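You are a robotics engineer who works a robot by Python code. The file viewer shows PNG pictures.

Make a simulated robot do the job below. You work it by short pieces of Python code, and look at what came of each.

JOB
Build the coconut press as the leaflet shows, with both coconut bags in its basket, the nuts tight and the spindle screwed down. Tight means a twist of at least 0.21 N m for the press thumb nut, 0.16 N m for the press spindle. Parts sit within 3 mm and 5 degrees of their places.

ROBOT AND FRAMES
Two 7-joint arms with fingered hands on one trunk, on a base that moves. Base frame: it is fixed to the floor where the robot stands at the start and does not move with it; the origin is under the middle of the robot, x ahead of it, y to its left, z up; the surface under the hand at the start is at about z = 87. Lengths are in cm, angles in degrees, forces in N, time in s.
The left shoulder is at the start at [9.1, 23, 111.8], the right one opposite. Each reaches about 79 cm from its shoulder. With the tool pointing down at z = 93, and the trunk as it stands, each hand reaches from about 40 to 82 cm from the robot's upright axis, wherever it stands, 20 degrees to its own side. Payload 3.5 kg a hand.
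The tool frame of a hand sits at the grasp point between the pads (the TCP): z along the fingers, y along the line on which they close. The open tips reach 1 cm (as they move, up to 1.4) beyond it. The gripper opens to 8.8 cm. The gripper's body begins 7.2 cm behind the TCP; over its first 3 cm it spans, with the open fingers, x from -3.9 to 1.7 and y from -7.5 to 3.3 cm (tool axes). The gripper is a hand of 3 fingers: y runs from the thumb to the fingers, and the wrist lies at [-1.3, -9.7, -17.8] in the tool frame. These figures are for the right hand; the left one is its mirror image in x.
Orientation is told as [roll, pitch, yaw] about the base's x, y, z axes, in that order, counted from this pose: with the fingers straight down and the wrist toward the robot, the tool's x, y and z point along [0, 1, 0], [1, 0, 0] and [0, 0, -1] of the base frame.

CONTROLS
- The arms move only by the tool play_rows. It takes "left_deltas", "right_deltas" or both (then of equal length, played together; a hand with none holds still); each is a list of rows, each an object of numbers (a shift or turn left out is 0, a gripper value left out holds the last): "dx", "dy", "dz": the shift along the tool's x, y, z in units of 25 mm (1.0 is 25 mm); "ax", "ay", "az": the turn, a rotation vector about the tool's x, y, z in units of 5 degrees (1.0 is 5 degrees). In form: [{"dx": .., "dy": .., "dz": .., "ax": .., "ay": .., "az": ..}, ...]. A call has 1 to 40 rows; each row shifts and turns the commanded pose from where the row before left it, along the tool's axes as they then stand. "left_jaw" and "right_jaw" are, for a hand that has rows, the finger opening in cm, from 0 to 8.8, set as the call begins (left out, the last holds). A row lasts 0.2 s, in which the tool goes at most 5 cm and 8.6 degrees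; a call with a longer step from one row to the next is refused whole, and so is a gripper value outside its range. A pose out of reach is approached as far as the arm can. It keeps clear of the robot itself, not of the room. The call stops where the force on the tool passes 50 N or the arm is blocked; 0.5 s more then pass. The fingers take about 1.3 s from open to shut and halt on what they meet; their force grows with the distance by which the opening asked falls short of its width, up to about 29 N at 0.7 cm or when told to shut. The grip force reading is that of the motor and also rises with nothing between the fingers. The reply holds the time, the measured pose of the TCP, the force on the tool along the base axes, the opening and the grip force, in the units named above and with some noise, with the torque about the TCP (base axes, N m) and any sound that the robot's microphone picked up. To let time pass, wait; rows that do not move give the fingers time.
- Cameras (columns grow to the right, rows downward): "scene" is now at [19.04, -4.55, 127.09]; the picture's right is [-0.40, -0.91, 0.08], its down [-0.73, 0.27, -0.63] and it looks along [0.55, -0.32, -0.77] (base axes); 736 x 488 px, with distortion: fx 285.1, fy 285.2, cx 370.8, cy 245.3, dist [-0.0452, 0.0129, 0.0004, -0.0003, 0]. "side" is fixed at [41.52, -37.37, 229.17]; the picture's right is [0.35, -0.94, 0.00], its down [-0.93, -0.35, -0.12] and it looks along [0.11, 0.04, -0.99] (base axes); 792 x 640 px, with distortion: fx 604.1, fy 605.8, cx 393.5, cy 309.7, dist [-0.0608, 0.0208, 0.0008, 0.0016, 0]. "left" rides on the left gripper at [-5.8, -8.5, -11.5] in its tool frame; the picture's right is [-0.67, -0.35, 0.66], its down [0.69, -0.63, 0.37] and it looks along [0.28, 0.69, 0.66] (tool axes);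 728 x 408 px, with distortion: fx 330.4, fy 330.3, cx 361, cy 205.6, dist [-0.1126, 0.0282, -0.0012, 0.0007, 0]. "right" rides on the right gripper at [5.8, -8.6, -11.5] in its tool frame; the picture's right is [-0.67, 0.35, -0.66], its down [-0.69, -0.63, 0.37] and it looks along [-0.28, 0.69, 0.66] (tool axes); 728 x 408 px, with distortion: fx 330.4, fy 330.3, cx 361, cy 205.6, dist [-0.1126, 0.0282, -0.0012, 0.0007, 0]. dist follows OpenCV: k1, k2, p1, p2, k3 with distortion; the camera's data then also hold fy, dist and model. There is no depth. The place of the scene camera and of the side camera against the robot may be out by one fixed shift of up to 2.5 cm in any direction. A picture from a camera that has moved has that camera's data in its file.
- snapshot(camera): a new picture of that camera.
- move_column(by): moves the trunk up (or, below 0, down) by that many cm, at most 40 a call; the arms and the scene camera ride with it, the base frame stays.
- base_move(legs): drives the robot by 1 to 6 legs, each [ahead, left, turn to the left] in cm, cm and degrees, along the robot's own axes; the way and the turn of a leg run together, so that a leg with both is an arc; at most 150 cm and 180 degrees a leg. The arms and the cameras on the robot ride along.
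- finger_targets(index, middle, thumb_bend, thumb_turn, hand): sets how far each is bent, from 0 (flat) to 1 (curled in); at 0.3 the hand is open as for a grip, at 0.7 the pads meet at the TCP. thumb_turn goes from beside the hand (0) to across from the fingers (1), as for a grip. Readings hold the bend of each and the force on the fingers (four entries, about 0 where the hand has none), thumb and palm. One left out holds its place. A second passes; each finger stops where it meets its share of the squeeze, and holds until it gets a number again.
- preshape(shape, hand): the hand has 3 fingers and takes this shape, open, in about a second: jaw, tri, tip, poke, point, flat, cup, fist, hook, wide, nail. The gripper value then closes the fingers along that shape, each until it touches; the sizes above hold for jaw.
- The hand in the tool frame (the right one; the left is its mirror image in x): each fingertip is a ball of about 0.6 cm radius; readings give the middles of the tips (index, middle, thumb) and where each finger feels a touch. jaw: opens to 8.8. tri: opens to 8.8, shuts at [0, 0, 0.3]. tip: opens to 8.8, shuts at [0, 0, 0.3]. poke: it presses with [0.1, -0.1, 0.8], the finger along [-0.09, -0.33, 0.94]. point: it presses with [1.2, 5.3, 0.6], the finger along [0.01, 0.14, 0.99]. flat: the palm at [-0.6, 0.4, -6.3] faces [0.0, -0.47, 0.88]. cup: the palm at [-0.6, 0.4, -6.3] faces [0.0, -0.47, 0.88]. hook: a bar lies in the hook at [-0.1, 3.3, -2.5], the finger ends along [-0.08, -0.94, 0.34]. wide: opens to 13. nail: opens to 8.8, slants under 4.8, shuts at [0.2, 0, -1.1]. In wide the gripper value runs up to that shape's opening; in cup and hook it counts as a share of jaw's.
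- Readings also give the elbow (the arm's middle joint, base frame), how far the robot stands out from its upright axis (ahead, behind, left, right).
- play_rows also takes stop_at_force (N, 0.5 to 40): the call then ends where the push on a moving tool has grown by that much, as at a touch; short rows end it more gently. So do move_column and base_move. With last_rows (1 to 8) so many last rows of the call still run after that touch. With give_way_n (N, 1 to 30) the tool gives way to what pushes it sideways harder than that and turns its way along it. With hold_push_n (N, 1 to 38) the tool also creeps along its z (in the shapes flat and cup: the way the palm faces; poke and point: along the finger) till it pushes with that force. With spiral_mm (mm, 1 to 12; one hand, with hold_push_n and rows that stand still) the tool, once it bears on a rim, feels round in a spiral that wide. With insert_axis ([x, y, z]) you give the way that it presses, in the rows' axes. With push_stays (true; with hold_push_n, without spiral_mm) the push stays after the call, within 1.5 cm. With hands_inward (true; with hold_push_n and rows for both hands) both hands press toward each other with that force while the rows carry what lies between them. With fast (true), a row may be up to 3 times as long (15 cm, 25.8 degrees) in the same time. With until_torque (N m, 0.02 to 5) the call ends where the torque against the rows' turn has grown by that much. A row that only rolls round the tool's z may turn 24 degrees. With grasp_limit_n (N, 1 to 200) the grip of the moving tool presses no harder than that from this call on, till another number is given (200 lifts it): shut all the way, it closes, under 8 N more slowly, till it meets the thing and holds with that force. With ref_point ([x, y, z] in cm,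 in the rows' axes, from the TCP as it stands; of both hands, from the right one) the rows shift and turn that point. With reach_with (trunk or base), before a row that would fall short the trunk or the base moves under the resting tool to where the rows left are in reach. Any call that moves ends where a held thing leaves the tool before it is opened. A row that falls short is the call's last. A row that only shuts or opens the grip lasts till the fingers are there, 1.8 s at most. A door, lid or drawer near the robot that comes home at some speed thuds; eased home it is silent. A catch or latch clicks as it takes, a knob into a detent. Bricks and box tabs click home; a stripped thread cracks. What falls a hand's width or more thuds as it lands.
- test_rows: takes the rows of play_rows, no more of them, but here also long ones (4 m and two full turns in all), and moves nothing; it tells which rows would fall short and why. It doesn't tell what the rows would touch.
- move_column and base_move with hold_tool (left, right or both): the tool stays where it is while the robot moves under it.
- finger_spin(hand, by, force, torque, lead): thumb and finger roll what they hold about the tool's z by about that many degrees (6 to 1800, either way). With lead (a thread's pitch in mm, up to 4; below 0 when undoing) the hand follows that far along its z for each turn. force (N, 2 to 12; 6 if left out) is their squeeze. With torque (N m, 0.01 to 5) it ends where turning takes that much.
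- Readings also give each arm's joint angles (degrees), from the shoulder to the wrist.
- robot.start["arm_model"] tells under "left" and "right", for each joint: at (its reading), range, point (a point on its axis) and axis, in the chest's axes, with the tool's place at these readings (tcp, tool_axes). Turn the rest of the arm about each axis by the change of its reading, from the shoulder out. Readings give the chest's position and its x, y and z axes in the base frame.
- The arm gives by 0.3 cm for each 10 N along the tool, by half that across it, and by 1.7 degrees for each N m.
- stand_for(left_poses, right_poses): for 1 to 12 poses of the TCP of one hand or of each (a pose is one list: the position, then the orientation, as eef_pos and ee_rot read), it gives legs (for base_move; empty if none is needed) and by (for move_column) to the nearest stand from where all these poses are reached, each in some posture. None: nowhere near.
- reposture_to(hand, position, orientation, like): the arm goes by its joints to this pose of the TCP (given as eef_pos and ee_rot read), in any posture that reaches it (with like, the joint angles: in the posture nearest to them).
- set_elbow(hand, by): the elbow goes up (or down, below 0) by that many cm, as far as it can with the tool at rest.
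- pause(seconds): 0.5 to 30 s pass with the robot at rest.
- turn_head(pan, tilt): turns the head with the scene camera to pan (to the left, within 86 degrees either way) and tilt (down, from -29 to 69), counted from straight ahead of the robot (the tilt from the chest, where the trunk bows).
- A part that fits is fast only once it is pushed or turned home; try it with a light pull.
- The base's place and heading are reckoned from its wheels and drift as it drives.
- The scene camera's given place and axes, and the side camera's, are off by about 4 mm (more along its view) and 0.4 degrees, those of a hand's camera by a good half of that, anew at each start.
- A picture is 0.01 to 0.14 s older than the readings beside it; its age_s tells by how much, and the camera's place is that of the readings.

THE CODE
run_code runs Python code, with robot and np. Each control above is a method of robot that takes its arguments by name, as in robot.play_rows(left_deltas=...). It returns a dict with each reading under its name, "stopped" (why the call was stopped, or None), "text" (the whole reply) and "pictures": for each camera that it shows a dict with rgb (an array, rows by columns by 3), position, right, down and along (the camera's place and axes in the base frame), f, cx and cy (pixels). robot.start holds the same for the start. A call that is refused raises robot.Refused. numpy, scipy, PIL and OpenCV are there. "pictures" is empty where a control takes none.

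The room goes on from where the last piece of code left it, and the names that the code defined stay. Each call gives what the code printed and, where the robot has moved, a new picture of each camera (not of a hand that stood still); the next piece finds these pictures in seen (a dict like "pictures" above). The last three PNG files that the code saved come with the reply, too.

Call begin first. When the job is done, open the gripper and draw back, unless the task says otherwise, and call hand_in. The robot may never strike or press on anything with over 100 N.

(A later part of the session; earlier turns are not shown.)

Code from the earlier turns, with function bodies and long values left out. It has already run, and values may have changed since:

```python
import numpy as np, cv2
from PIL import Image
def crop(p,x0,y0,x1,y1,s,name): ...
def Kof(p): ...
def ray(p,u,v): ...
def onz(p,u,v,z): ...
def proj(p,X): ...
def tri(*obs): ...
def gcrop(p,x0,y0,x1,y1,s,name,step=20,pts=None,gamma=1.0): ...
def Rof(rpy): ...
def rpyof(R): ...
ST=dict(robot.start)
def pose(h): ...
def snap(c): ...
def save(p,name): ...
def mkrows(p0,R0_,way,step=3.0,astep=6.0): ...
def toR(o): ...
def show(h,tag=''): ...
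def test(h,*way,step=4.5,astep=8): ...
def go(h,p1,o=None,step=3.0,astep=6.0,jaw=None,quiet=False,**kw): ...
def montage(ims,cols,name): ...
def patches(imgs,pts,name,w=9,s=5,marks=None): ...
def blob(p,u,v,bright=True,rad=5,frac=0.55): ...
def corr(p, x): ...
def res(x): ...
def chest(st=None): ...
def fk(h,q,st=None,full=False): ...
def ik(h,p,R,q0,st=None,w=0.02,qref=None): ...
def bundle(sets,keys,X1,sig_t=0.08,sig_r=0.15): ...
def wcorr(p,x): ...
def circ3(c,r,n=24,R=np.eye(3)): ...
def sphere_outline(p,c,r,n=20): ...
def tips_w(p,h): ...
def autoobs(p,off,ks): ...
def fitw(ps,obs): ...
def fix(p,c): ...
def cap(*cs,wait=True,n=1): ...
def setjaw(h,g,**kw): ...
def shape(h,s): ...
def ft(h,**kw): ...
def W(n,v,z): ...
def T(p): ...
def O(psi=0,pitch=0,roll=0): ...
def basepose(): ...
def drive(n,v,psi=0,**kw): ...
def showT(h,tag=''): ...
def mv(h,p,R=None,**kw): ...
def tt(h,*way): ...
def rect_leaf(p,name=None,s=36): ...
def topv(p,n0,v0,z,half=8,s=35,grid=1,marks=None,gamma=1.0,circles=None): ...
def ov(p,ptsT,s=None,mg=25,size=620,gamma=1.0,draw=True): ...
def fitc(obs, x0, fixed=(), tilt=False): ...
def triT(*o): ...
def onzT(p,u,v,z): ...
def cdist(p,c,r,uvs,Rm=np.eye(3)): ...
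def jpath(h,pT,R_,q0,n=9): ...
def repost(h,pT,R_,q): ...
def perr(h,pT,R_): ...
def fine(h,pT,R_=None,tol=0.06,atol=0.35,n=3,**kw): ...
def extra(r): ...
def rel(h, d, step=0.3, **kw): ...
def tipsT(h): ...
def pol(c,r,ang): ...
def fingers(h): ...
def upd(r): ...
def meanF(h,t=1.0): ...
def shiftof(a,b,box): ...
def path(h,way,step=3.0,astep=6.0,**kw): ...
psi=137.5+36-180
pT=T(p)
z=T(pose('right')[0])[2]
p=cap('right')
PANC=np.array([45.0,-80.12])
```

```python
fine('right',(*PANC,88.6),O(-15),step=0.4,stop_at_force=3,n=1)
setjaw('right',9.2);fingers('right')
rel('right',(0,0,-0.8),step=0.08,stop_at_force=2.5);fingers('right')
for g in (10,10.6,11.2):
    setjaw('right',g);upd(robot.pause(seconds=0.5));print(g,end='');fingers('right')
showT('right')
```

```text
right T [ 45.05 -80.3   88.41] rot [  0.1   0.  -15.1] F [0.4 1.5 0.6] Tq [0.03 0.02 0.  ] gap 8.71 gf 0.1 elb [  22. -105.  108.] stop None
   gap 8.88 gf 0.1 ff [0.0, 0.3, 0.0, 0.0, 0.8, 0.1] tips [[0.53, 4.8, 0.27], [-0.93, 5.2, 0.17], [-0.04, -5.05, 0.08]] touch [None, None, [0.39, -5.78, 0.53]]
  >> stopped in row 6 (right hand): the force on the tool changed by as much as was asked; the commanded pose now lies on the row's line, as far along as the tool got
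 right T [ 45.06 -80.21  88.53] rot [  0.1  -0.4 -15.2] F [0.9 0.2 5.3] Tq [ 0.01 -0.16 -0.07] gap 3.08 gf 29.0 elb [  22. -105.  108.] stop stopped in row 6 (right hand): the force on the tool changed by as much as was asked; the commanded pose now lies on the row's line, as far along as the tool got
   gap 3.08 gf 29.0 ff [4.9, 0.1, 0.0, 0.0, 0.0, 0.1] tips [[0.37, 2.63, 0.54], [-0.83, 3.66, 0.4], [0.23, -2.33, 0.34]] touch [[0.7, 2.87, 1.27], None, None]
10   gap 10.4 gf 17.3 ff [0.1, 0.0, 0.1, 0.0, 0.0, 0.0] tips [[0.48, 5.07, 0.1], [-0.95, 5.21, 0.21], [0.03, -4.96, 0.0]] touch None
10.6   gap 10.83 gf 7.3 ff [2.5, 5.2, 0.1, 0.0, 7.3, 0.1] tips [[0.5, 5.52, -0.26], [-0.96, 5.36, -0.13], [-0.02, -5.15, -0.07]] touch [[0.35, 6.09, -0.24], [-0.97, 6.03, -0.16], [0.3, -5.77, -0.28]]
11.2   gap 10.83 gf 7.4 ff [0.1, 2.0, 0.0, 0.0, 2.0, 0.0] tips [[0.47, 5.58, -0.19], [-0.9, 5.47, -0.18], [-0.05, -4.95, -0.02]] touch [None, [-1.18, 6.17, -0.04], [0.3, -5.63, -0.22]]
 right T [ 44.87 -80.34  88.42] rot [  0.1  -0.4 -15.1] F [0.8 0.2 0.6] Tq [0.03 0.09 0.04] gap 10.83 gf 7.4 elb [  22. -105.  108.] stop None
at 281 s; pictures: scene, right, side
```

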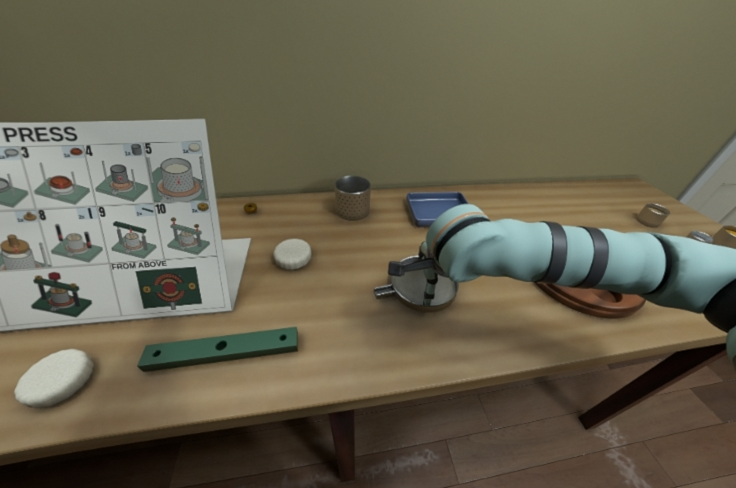

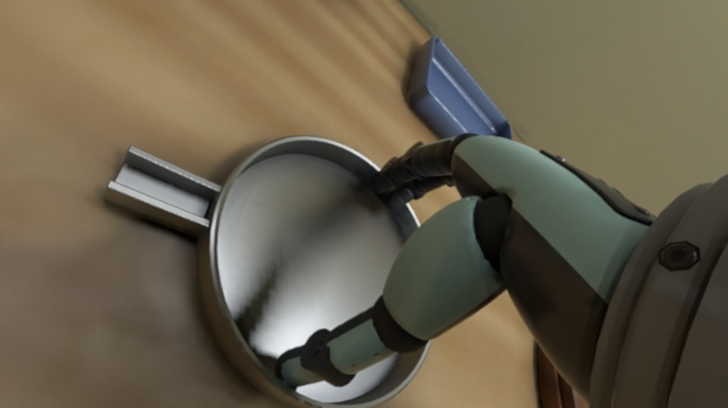

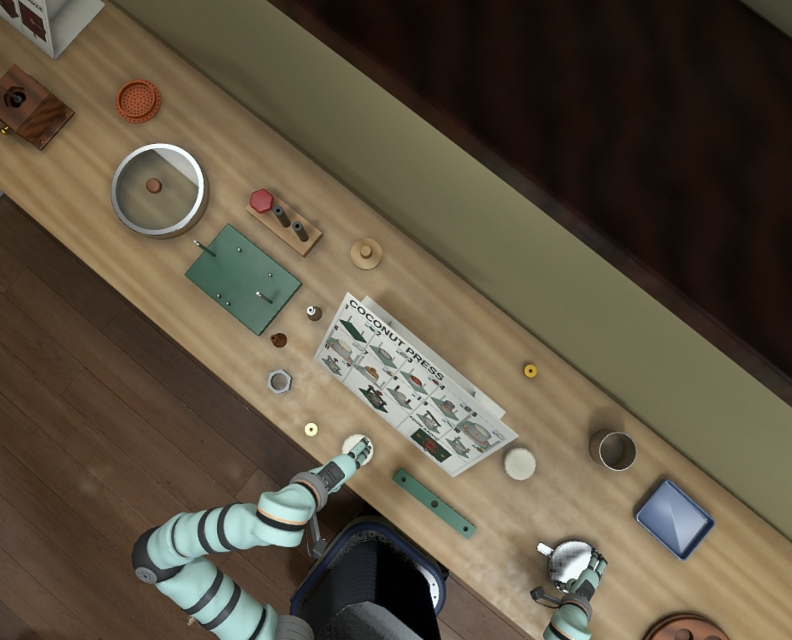

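```python
print(ST['right_bend'])
setjaw('right',9.0);fingers('right')
fine('right',(44.95,-80.2,88.22),O(-15),step=0.1,n=0);fingers('right')
for a,t in ((0.22,0.2),(0.15,0.1),(0.1,0.0)):
    ft('right',index=a,middle=a,thumb_bend=t);print(a,t,ST['right_bend'],end='');fingers('right')
    upd(robot.pause(seconds=1));fingers('right')
showT('right')
```

```text
[0.27, 0.27, 0.36, 1.0]
  >> stopped in row 1 (right hand): the held thing left the tool; the commanded pose is now the measured one
   gap 9.08 gf 0.1 ff [0.0, 0.0, 0.1, 0.0, 0.2, 0.1] tips [[0.48, 4.94, 0.23], [-0.87, 5.15, 0.3], [0.0, -5.23, 0.04]] touch None
 right T [ 44.86 -80.2   88.37] rot [  0.    0.  -15.3] F [ 0.   0.2 -0.6] Tq [0.05 0.03 0.02] gap 9.16 gf 0.1 elb [  22. -105.  108.] stop None
   gap 9.16 gf 0.1 ff [0.0, 0.0, 0.0, 0.1, 0.1, 0.0] tips [[0.48, 4.94, 0.23], [-0.87, 5.15, 0.3], [0.0, -5.23, 0.04]] touch None
0.22 0.2 [0.22, 0.23, 0.32, 1.0]   gap 9.03 gf 16.4 ff [5.9, 11.0, 0.1, 0.0, 16.5, 0.0] tips [[0.67, 5.89, -0.23], [-0.97, 5.89, 0.16], [-0.49, -4.62, 0.2]] touch [[0.76, 6.46, -0.01], [-0.85, 6.55, -0.39], [-0.19, -5.31, 0.52]]
   gap 9.01 gf 17.0 ff [6.5, 10.6, 0.0, 0.0, 16.4, 0.1] tips [[0.67, 5.89, -0.23], [-0.85, 5.99, 0.22], [-0.48, -4.51, 0.24]] touch [[0.64, 6.53, 0.0], [-0.83, 6.6, -0.46], [-0.23, -5.27, 0.49]]
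0.15 0.1 [0.2, 0.21, 0.32, 1.0]   gap 9.03 gf 19.9 ff [7.6, 12.4, 0.1, 0.0, 20.4, 0.1] tips [[0.7, 6.33, -0.51], [-0.99, 6.32, 0.02], [-0.08, -4.27, 0.3]] touch [[0.44, 6.87, -0.14], [-1.0, 6.89, -0.19], [0.21, -4.84, 0.76]]
   gap 9.02 gf 20.7 ff [7.6, 12.8, 0.1, 0.0, 21.0, 0.0] tips [[0.7, 6.33, -0.51], [-0.94, 6.24, -0.02], [-0.08, -4.27, 0.3]] touch [[0.26, 6.95, -0.19], [-1.02, 6.93, -0.23], [0.16, -4.92, 0.7]]
0.1 0.0 [0.15, 0.18, 0.33, 1.0]   gap 9.04 gf 30.4 ff [10.8, 15.0, 0.0, 0.0, 35.5, 0.0] tips [[0.59, 6.8, -0.94], [-1.0, 6.65, -0.04], [0.88, -3.71, 0.42]] touch [[0.2, 7.44, -0.61], [-1.3, 7.32, -0.46], [0.81, -4.25, 0.46]]
   gap 9.04 gf 30.6 ff [10.7, 15.0, 0.0, 0.1, 35.3, 0.1] tips [[0.59, 6.8, -0.94], [-1.0, 6.65, -0.04], [0.88, -3.71, 0.42]] touch [[0.24, 7.33, -0.64], [-1.32, 7.29, -0.38], [0.85, -4.3, 0.54]]
 right T [ 44.91 -80.26  88.39] rot [ -0.2   0.5 -15. ] F [-1.1 -1.6  2.6] Tq [0.03 0.35 0.07] gap 9.04 gf 30.6 elb [  22. -105.  108.] stop None
at 289 s; pictures: scene, right, side
```

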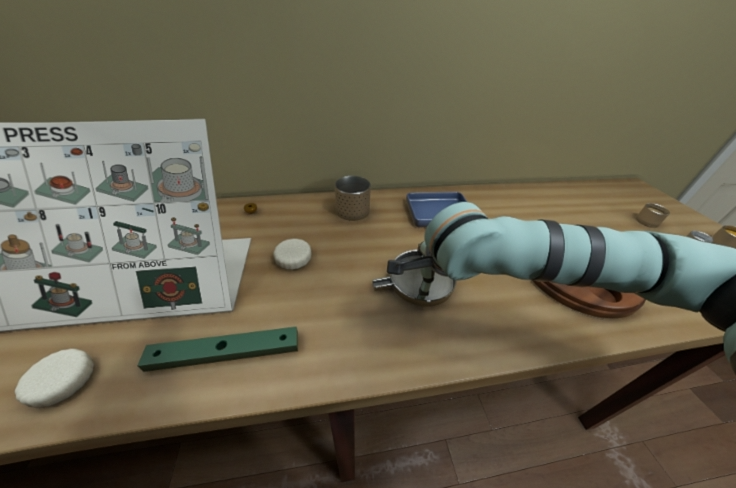

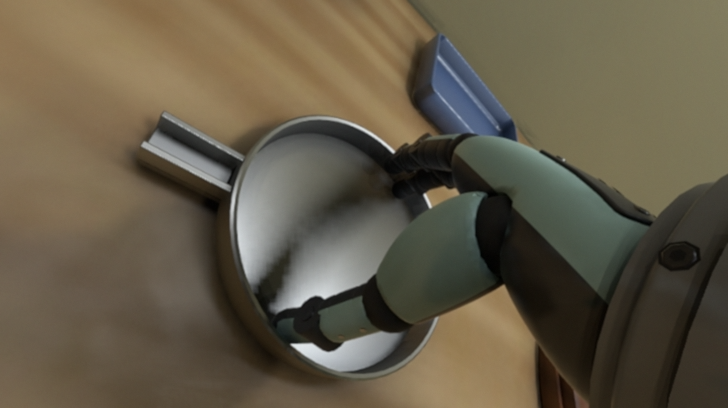

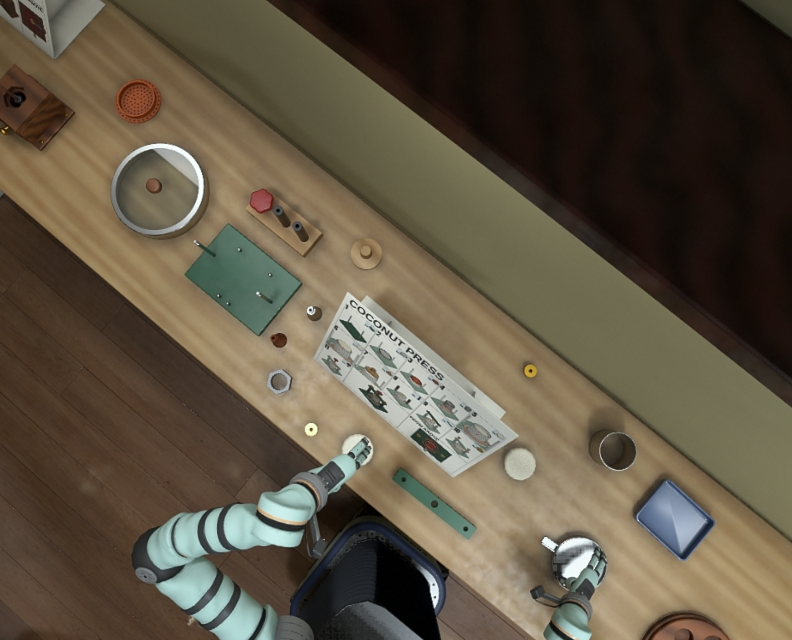

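```python
ft('right',index=0.22,middle=0.22,thumb_bend=0.15);fingers('right')
ft('right',index=0.33,middle=0.33,thumb_bend=0.33);fingers('right');showT('right')
p=cap('right')
Image.fromarray(topv(p,45.5,-79,88.8,half=9,s=45,circles=[(*PANC,6.05)])).save('pan4.png')
```

```text
gap 9.04 gf 12.5 ff [5.1, 5.8, 0.0, 0.0, 13.9, 0.0] tips [[0.75, 5.45, 0.02], [-0.82, 5.26, 0.4], [0.8, -5.15, -0.09]] touch [[0.42, 5.98, 0.36], [-0.88, 5.96, -0.17], [1.18, -5.68, 0.29]]
   gap 7.46 gf 0.3 ff [1.1, 0.0, 0.1, 0.1, 0.1, 0.1] tips [[0.28, 4.31, 0.31], [-0.99, 4.27, 0.25], [-0.31, -4.72, 0.14]] touch [[0.3, 4.3, 0.95], None, None]
 right T [ 44.87 -80.21  88.32] rot [  0.    0.  -15.1] F [ 0.5 -0.4  0.2] Tq [ 0.   -0.01  0.  ] gap 7.46 gf 0.3 elb [  22. -105.  108.] stop None
at 292 s; pictures: scene, right, side, pan4.png
```

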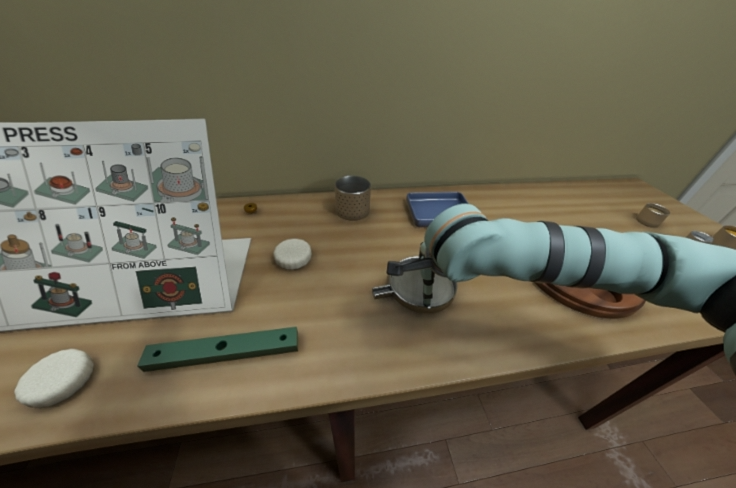

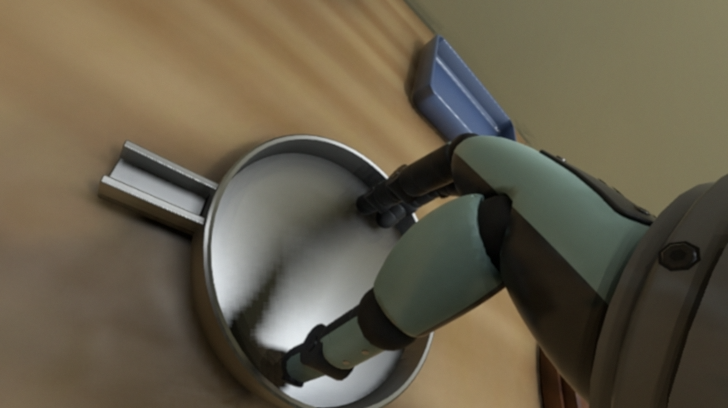

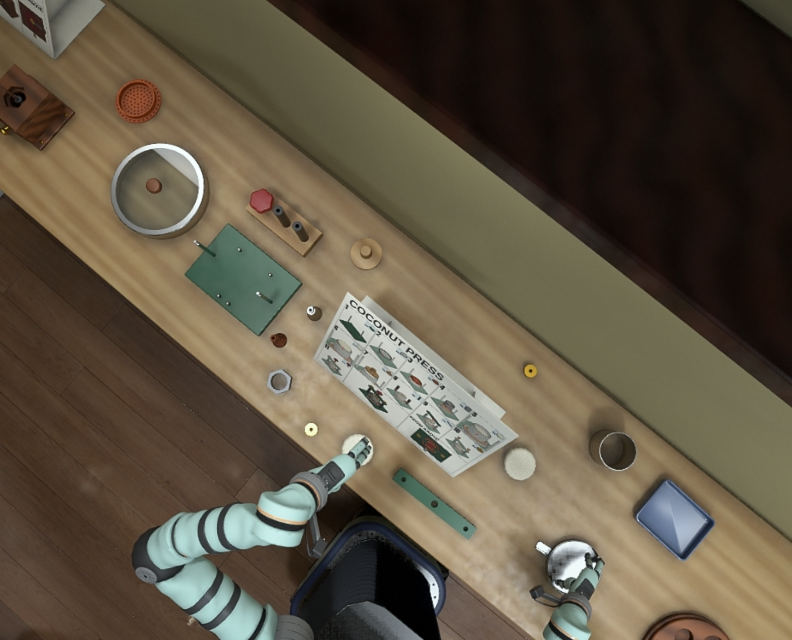

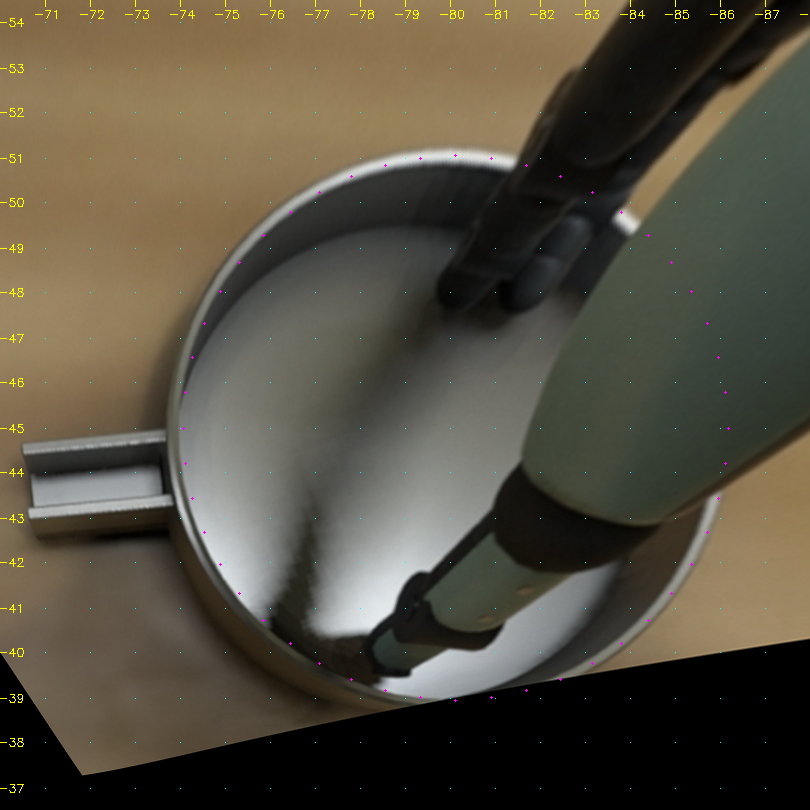

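```python
fine('right',(44.8,-79.7,88.35),O(-15,1),step=0.2,n=1)
ft('right',index=0.24,middle=0.26,thumb_bend=0.15);fingers('right')
upd(robot.pause(seconds=0.5));fingers('right')
seq=[cap('right')]
rel('right',(0,0,1.5),step=0.3);fingers('right');seq.append(cap('right'))
for i in range(2):
    print(meanF('right',6));fingers('right');seq.append(cap('right'))
montage([gcrop(q,80,90,460,408,1.8,None) for q in seq],2,'pan5.png')
```

```text
right T [ 44.98 -79.73  88.37] rot [  0.4   0.6 -15.2] F [1.5 0.3 3.4] Tq [-0.02 -0.16  0.02] gap 7.43 gf 1.8 elb [  23. -104.  108.] stop None
   gap 8.67 gf 15.6 ff [0.1, 15.7, 0.0, 0.0, 15.0, 0.0] tips [[0.38, 5.24, 0.15], [-0.94, 5.46, 0.1], [-0.33, -4.99, 0.05]] touch [None, [-0.96, 6.1, -0.45], [0.05, -5.54, 0.33]]
   gap 8.62 gf 15.7 ff [0.0, 15.4, 0.0, 0.0, 15.1, 0.0] tips [[0.38, 5.24, 0.15], [-1.05, 5.32, 0.05], [-0.11, -4.99, 0.08]] touch [None, [-1.05, 5.99, -0.44], [0.17, -5.56, 0.4]]
 right T [ 44.95 -79.72  89.64] rot [  0.2   1.1 -15.2] F [-0.1 -0.3 -1.3] Tq [-0.02  0.   -0.02] gap 8.78 gf 12.9 elb [  23. -104.  108.] stop None
   gap 8.78 gf 12.9 ff [0.1, 12.4, 0.0, 0.0, 12.7, 0.0] tips [[0.38, 5.24, 0.15], [-1.02, 5.4, 0.13], [0.02, -5.07, -0.02]] touch [None, [-1.31, 5.95, 0.15], [0.29, -5.8, 0.25]]
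(array([ 0.5 , -0.26, -1.5 ]), array([0.03, 0.01, 0.  ]))
   gap 8.78 gf 12.2 ff [0.1, 12.4, 0.0, 0.1, 12.7, 0.0] tips [[0.38, 5.24, 0.15], [-1.02, 5.4, 0.13], [0.02, -5.07, -0.02]] touch [None, [-1.33, 6.09, 0.17], [0.34, -5.79, 0.32]]
(array([-0.06, -0.13, -3.2 ]), array([-0.03,  0.02,  0.  ]))
   gap 8.78 gf 12.7 ff [0.1, 12.4, 0.0, 0.0, 12.7, 0.1] tips [[0.38, 5.24, 0.15], [-1.02, 5.4, 0.13], [0.02, -5.07, -0.02]] touch [None, [-1.31, 6.03, 0.12], [0.32, -5.82, 0.31]]
at 311 s; pictures: scene, right, side, pan5.png
```

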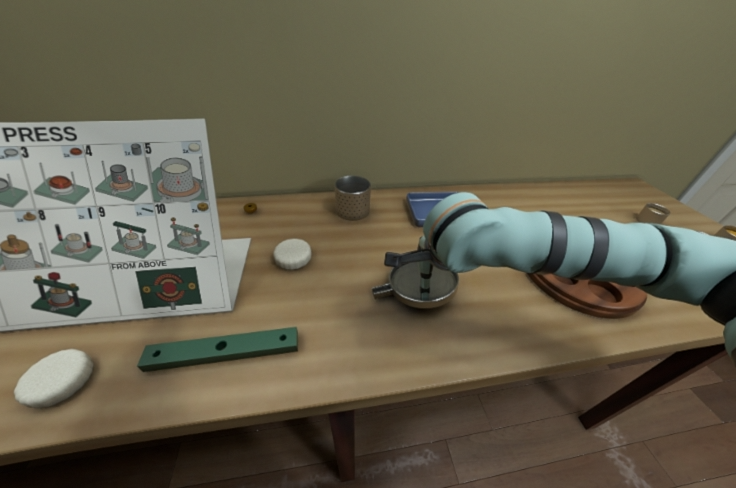

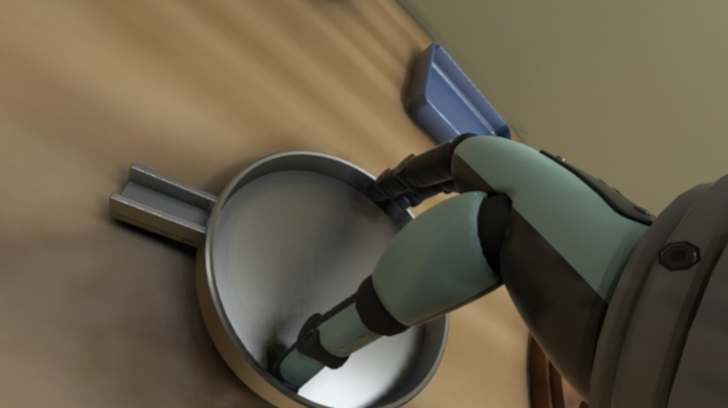

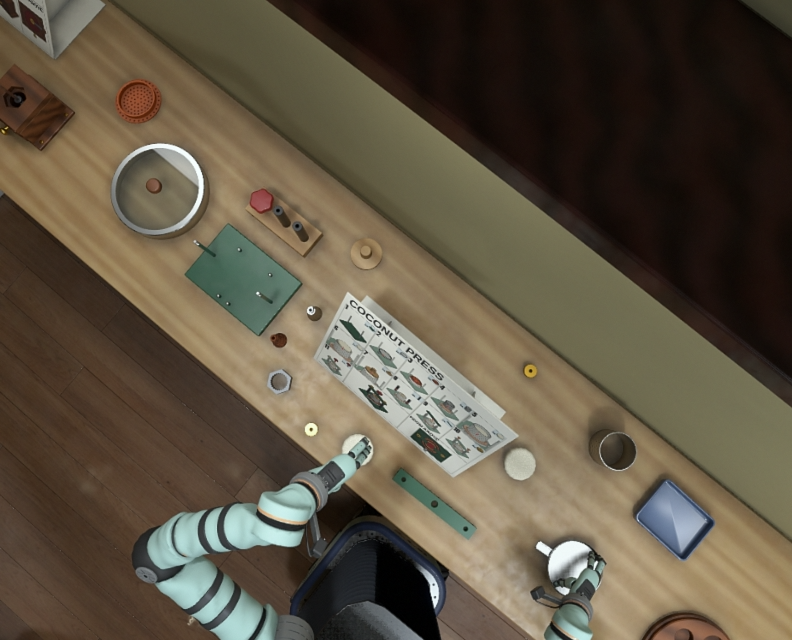

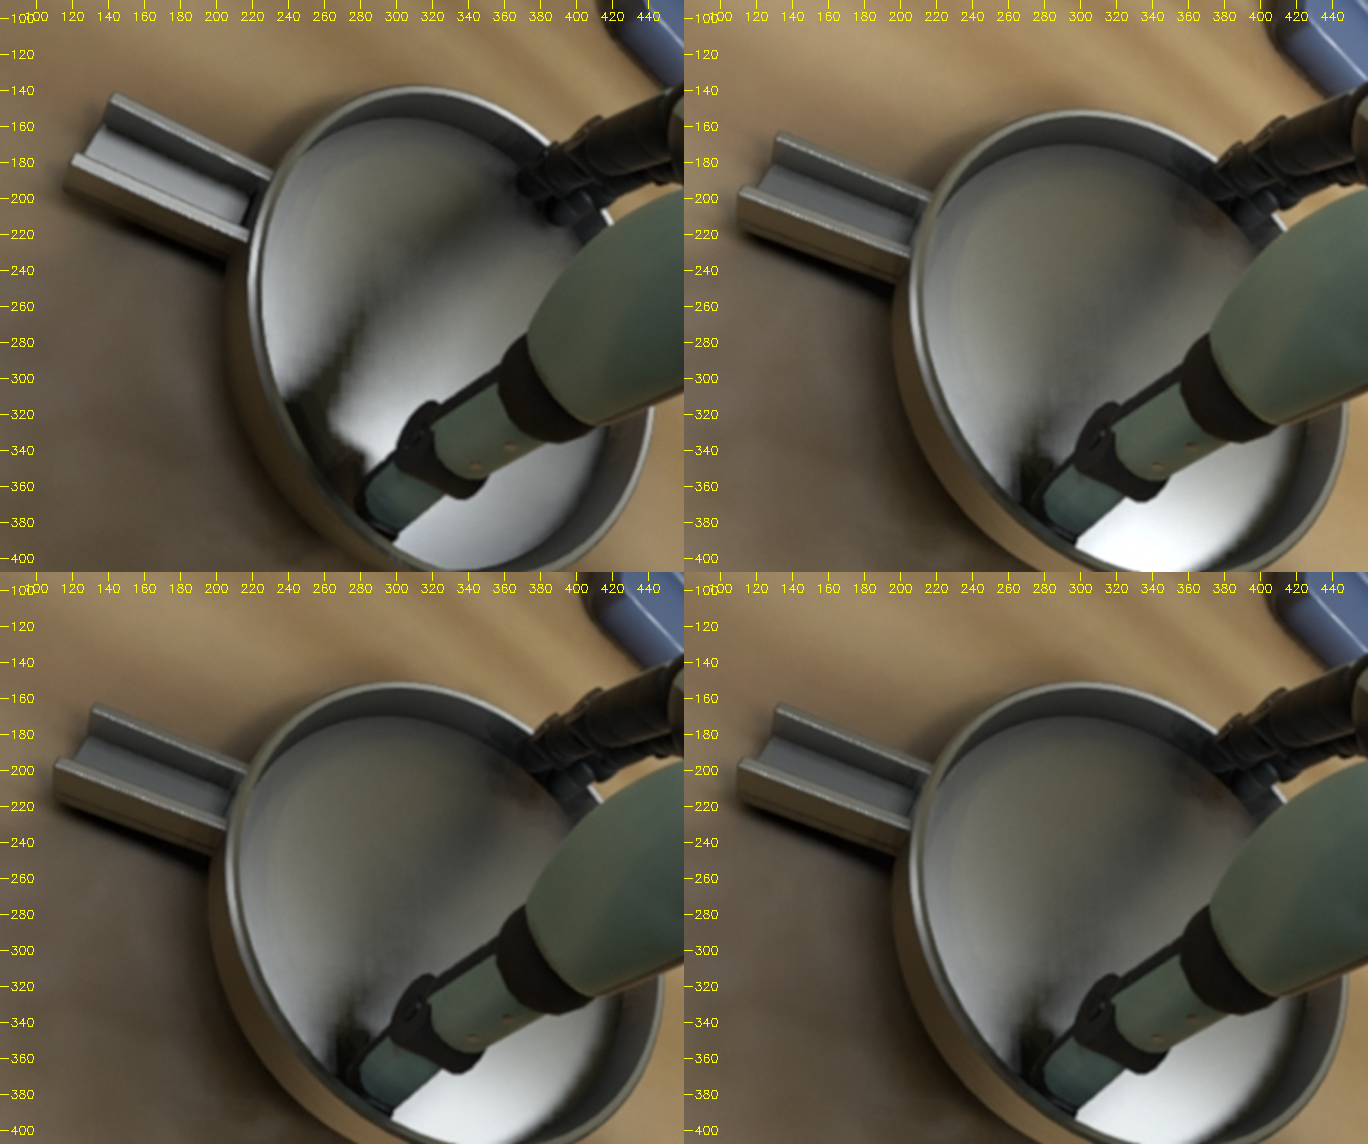

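```python
rel('right',(0,0,-0.9),step=0.15,stop_at_force=4);fingers('right')
ft('right',index=0.33,middle=0.33,thumb_bend=0.33);fingers('right')
rel('right',(0,0,4),step=0.6)
shape('right','tri');setjaw('right',1.6)
fine('right',(42,-82,98),O(5,0))
p=cap('right');print(ST['right_joint angles'])
Image.fromarray(topv(p,44,-79,88.8,half=10,s=45,circles=[(45,-79.9,6.05)])).save('pan6.png')
```

```text
right T [ 44.91 -79.69  88.77] rot [  0.3   0.7 -15.3] F [0.2 0.1 0.8] Tq [-0.09 -0.18 -0.06] gap 8.77 gf 13.0 elb [  22. -104.  108.] stop None
   gap 8.77 gf 13.0 ff [0.1, 13.3, 0.0, 0.0, 13.0, 0.0] tips [[0.38, 5.24, 0.15], [-1.02, 5.4, 0.13], [0.02, -5.07, -0.02]] touch [None, [-1.23, 5.94, 0.1], [0.28, -5.84, 0.36]]
   gap 7.9 gf 0.1 ff [0.0, 0.0, 0.0, 0.0, 0.0, 0.0] tips [[0.52, 4.63, 0.27], [-0.77, 4.21, 0.43], [0.27, -4.75, 0.24]] touch None
 right T [ 44.78 -79.73  92.74] rot [  0.2   0.9 -15.1] F [-0.7 -0.1 -0.3] Tq [ 0.02 -0.03  0.03] gap 7.9 gf 0.0 elb [  23. -104.  110.] stop None
 right T [ 41.84 -81.91  97.93] rot [ 0.3 -0.1  5.1] F [-0.5  0.4  0.5] Tq [-0.02  0.05 -0.02] gap 1.82 gf 0.1 elb [  18. -109.  112.] stop None
[78.2, 77.7, -51.7, 125.0, 93.4, -92.3, 90.1]
at 321 s; pictures: scene, right, side, pan6.png
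```

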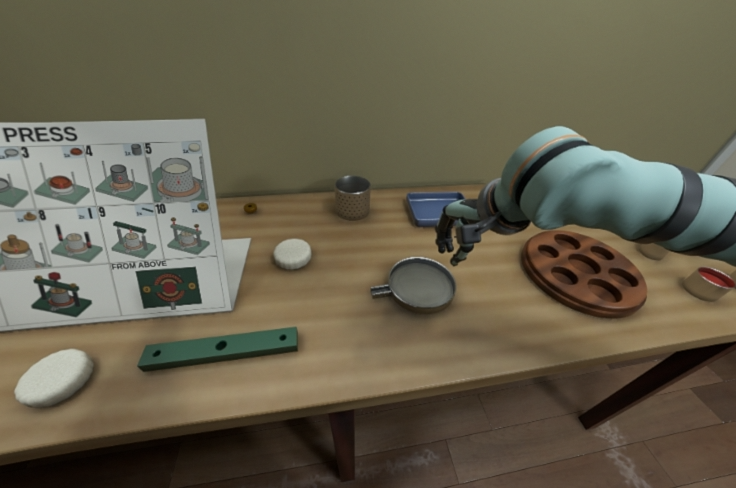

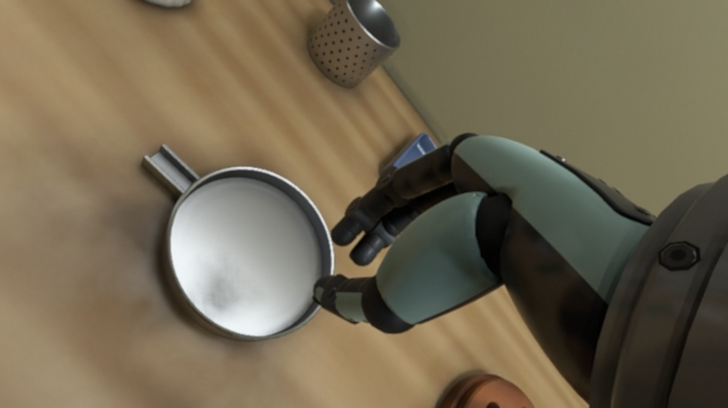

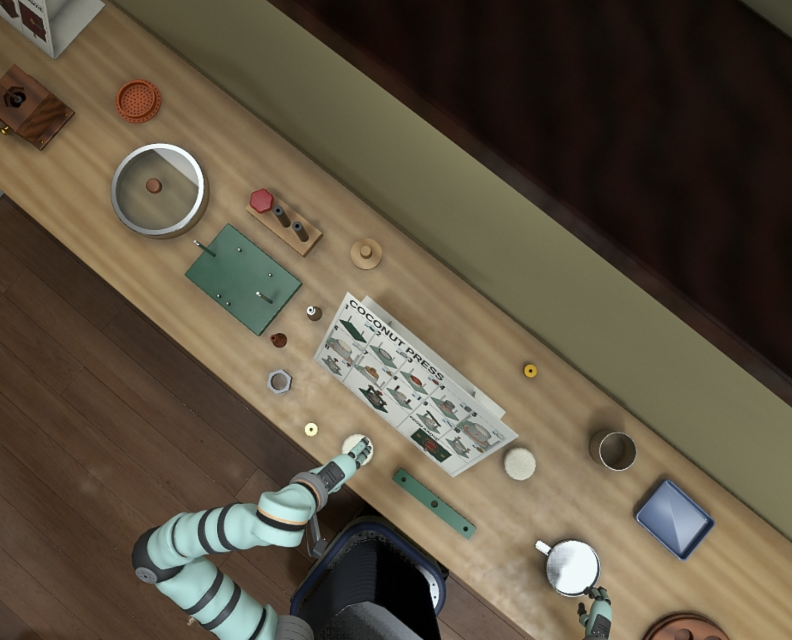

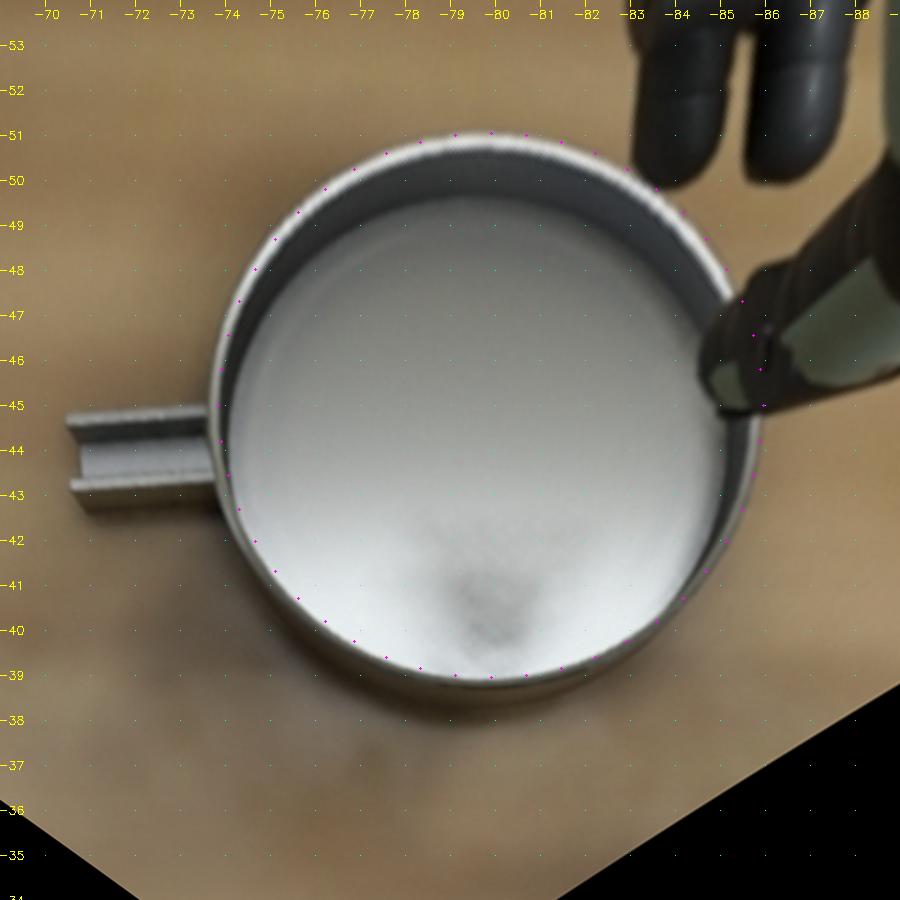

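```python
PANC=np.array([44.85,-79.78]);psi=-22
g=pol(PANC,6.0,180+psi)
fine('right',(*g,91),O(psi,-14),jaw=1.4)
fine('right',(*g,88.42),O(psi,-14),step=0.3,stop_at_force=3,n=1);fingers('right')
setjaw('right',0,grasp_limit_n=20);fingers('right')
seq=[cap('right')]
p,R=pose('right');pT=T(p)
path('right',[(pT+[0,0,1.2],O(psi,-18)),(pT+[0,0,2.8],O(psi,-25))],step=0.4,astep=1.5);fingers('right');print(ST['right_joint angles'])
seq.append(cap('right'))
for i in range(4):
    upd(robot.pause(seconds=4));seq.append(cap('right'));fingers('right')
print(meanF('right'))
montage([gcrop(q,180,60,430,330,1.9,None) for q in seq],3,'pan7.png')
```

```text
right T [ 39.37 -77.46  90.88] rot [  0.4 -14.2 -22.2] F [ 1.7 -0.3 -0.5] Tq [0.02 0.01 0.02] gap 1.63 gf 0.0 elb [  24. -102.  109.] stop None
 right T [ 39.34 -77.43  88.58] rot [  0.3 -14.1 -22.2] F [-0.8 -0.1 -0.2] Tq [-0.01  0.03  0.01] gap 1.63 gf 0.0 elb [  24. -102.  107.] stop None
   gap 1.63 gf 0.0 ff [0.1, 0.0, 0.0, 0.0, 0.1, 0.0] tips [[0.7, 1.31, 0.31], [-0.74, 1.31, 0.35], [0.05, -1.3, 0.21]] touch None
   gap 0.0 gf 20.2 ff [7.1, 10.4, 0.0, 0.1, 17.4, 0.0] tips [[0.58, 0.27, 0.36], [-0.61, 0.42, 0.38], [-0.01, -0.62, 0.22]] touch [[0.57, -0.03, 0.25], [-0.76, 0.16, 0.26], [-0.02, -0.17, 0.21]]
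 right T [ 39.34 -77.42  91.52] rot [ -0.  -24.9 -21.8] F [ 0.3  0.3 -1.9] Tq [0.02 0.09 0.02] gap 0.0 gf 20.2 elb [  25. -101.  108.] stop None
   gap 0.0 gf 20.2 ff [10.9, 11.7, 0.0, 0.1, 22.2, 0.1] tips [[0.59, 0.43, 0.36], [-0.68, 0.55, 0.36], [0.06, -0.55, 0.13]] touch [[0.63, 0.39, 0.02], [-0.62, 0.27, 0.22], [0.0, -0.19, 0.41]]
[82.7, 55.9, -79.0, 137.5, 82.9, -149.8, 173.7]
   gap 0.0 gf 19.7 ff [9.6, 12.6, 0.0, 0.0, 21.7, 0.0] tips [[0.59, 0.43, 0.36], [-0.72, 0.39, 0.4], [-0.03, -0.5, 0.03]] touch [[0.67, 0.25, -0.04], [-0.75, 0.21, 0.22], [-0.15, -0.3, 0.44]]
   gap 0.0 gf 20.4 ff [9.7, 13.8, 0.0, 0.0, 22.5, 0.0] tips [[0.59, 0.43, 0.36], [-0.79, 0.43, 0.41], [0.02, -0.61, 0.23]] touch [[0.7, 0.29, 0.15], [-0.78, 0.13, 0.2], [-0.04, -0.34, 0.42]]
   gap 0.0 gf 20.0 ff [9.6, 13.2, 0.0, 0.0, 22.1, 0.0] tips [[0.59, 0.43, 0.36], [-0.79, 0.43, 0.41], [0.02, -0.61, 0.23]] touch [[0.78, 0.27, 0.17], [-0.79, 0.08, 0.22], [-0.07, -0.38, 0.4]]
   gap 0.0 gf 19.6 ff [9.6, 13.1, 0.1, 0.0, 22.1, 0.0] tips [[0.59, 0.43, 0.36], [-0.79, 0.43, 0.41], [0.02, -0.61, 0.23]] touch [[0.63, 0.33, 0.05], [-0.86, 0.1, 0.24], [-0.18, -0.37, 0.44]]
(array([ 0.03,  0.22, -2.5 ]), array([ 0.09,  0.08, -0.06]))
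at 351 s; pictures: scene, right, side, pan7.png
```

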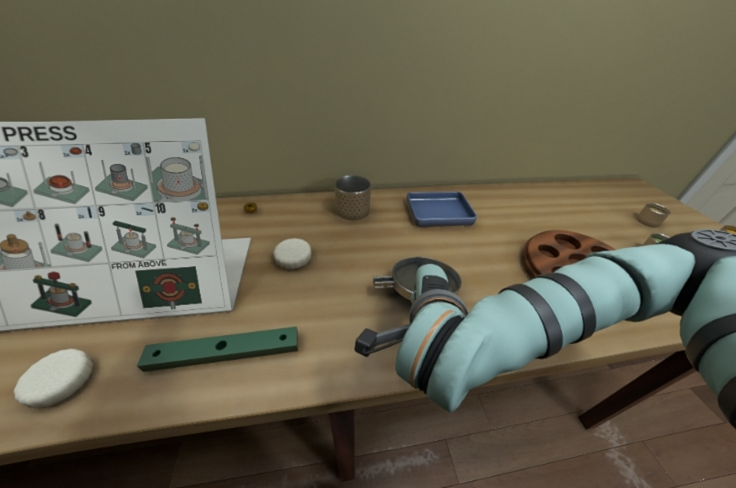

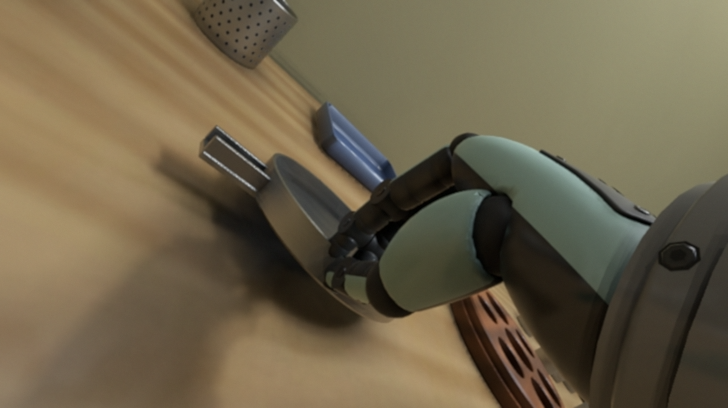

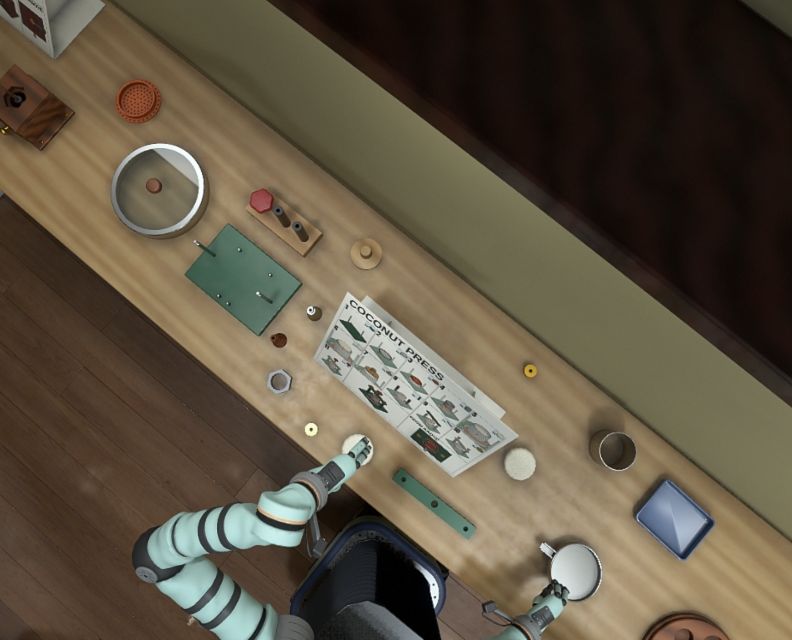

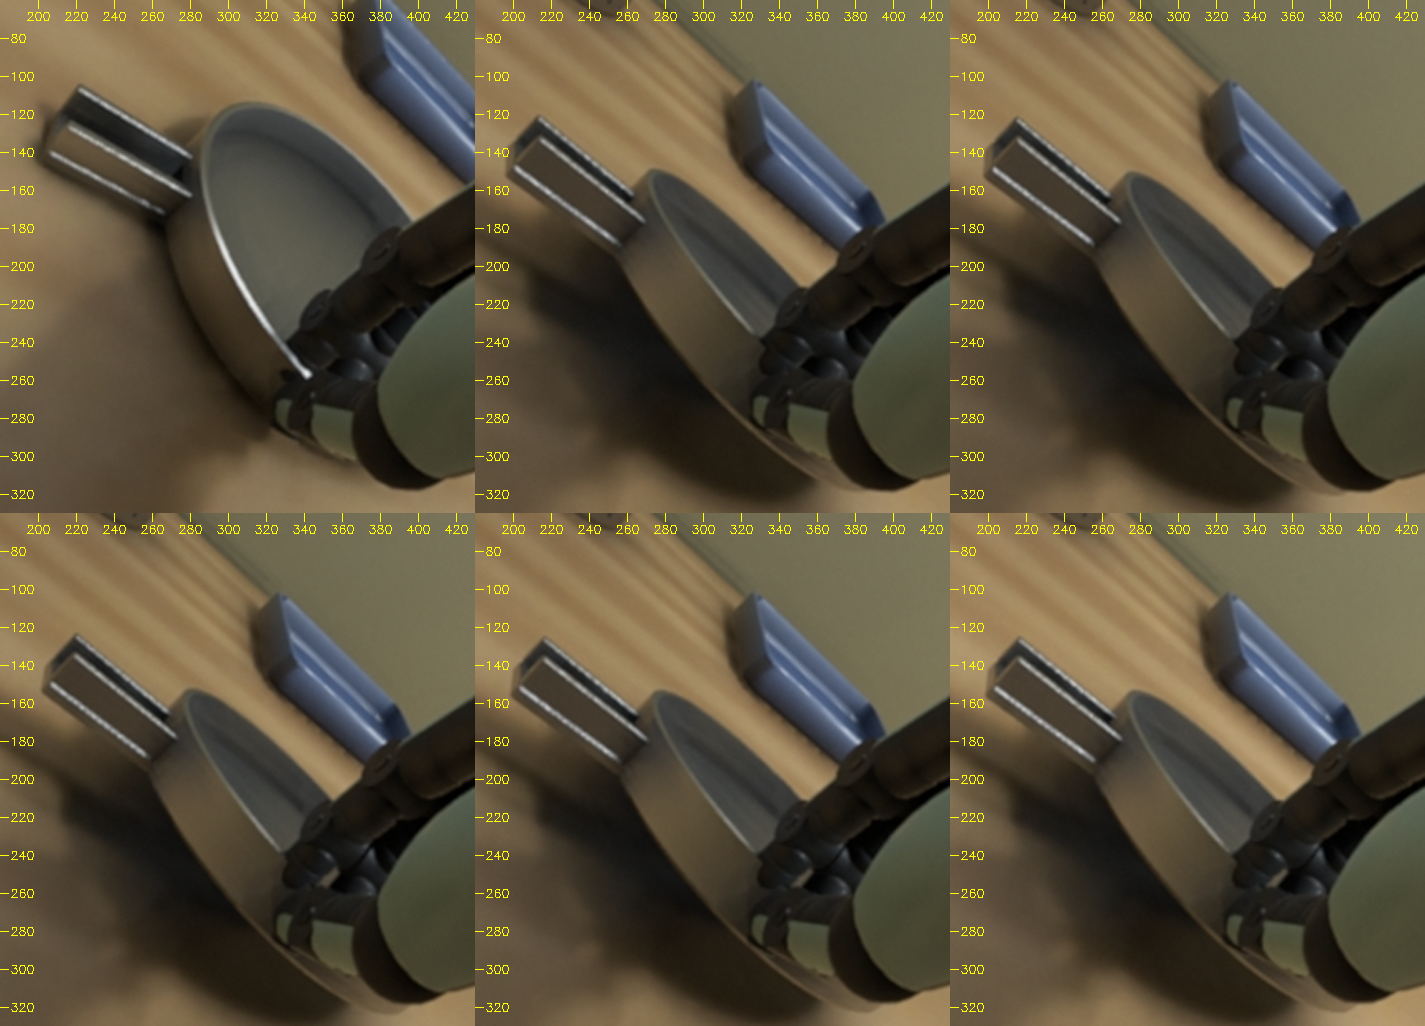

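```python
p,R=pose('right');pT=T(p)
path('right',[([pT[0],pT[1],89.5],O(psi,-16)),([pT[0],pT[1],88.6],O(psi,-12))],step=0.3,astep=1.5,stop_at_force=7);fingers('right')
setjaw('right',1.5);fingers('right')
rel('right',(0,0,3),step=0.6)
p=cap('right');print(ST['right_joint angles'])
Image.fromarray(topv(p,44,-79,88.8,half=10,s=45,circles=[(*PANC,6.05)])).save('pan8.png')
```

```text
right T [ 39.31 -77.48  88.56] rot [ -0.2 -12.  -21.8] F [-0.4  0.2 -0.9] Tq [ 0.03 -0.04  0.01] gap 0.0 gf 20.0 elb [  24. -102.  107.] stop None
   gap 0.0 gf 20.0 ff [7.0, 11.3, 0.0, 0.0, 17.5, 0.1] tips [[0.6, 0.29, 0.18], [-0.83, 0.26, 0.33], [0.02, -0.67, 0.22]] touch [[0.79, 0.04, 0.26], [-0.8, -0.1, 0.17], [-0.12, -0.47, 0.24]]
   gap 1.51 gf 0.0 ff [0.0, 0.0, 0.0, 0.0, 0.0, 0.1] tips [[0.72, 1.31, 0.42], [-0.75, 1.27, 0.3], [0.09, -1.32, 0.18]] touch None
 right T [ 39.2  -77.38  91.64] rot [ -0.2 -12.  -21.8] F [-0.1 -0.   0.2] Tq [ 0.03  0.02 -0.02] gap 1.49 gf 0.0 elb [  24. -102.  109.] stop None
[83.3, 59.4, -71.5, 134.3, 88.2, -134.2, 158.3]
at 357 s; pictures: scene, right, side, pan8.png
```

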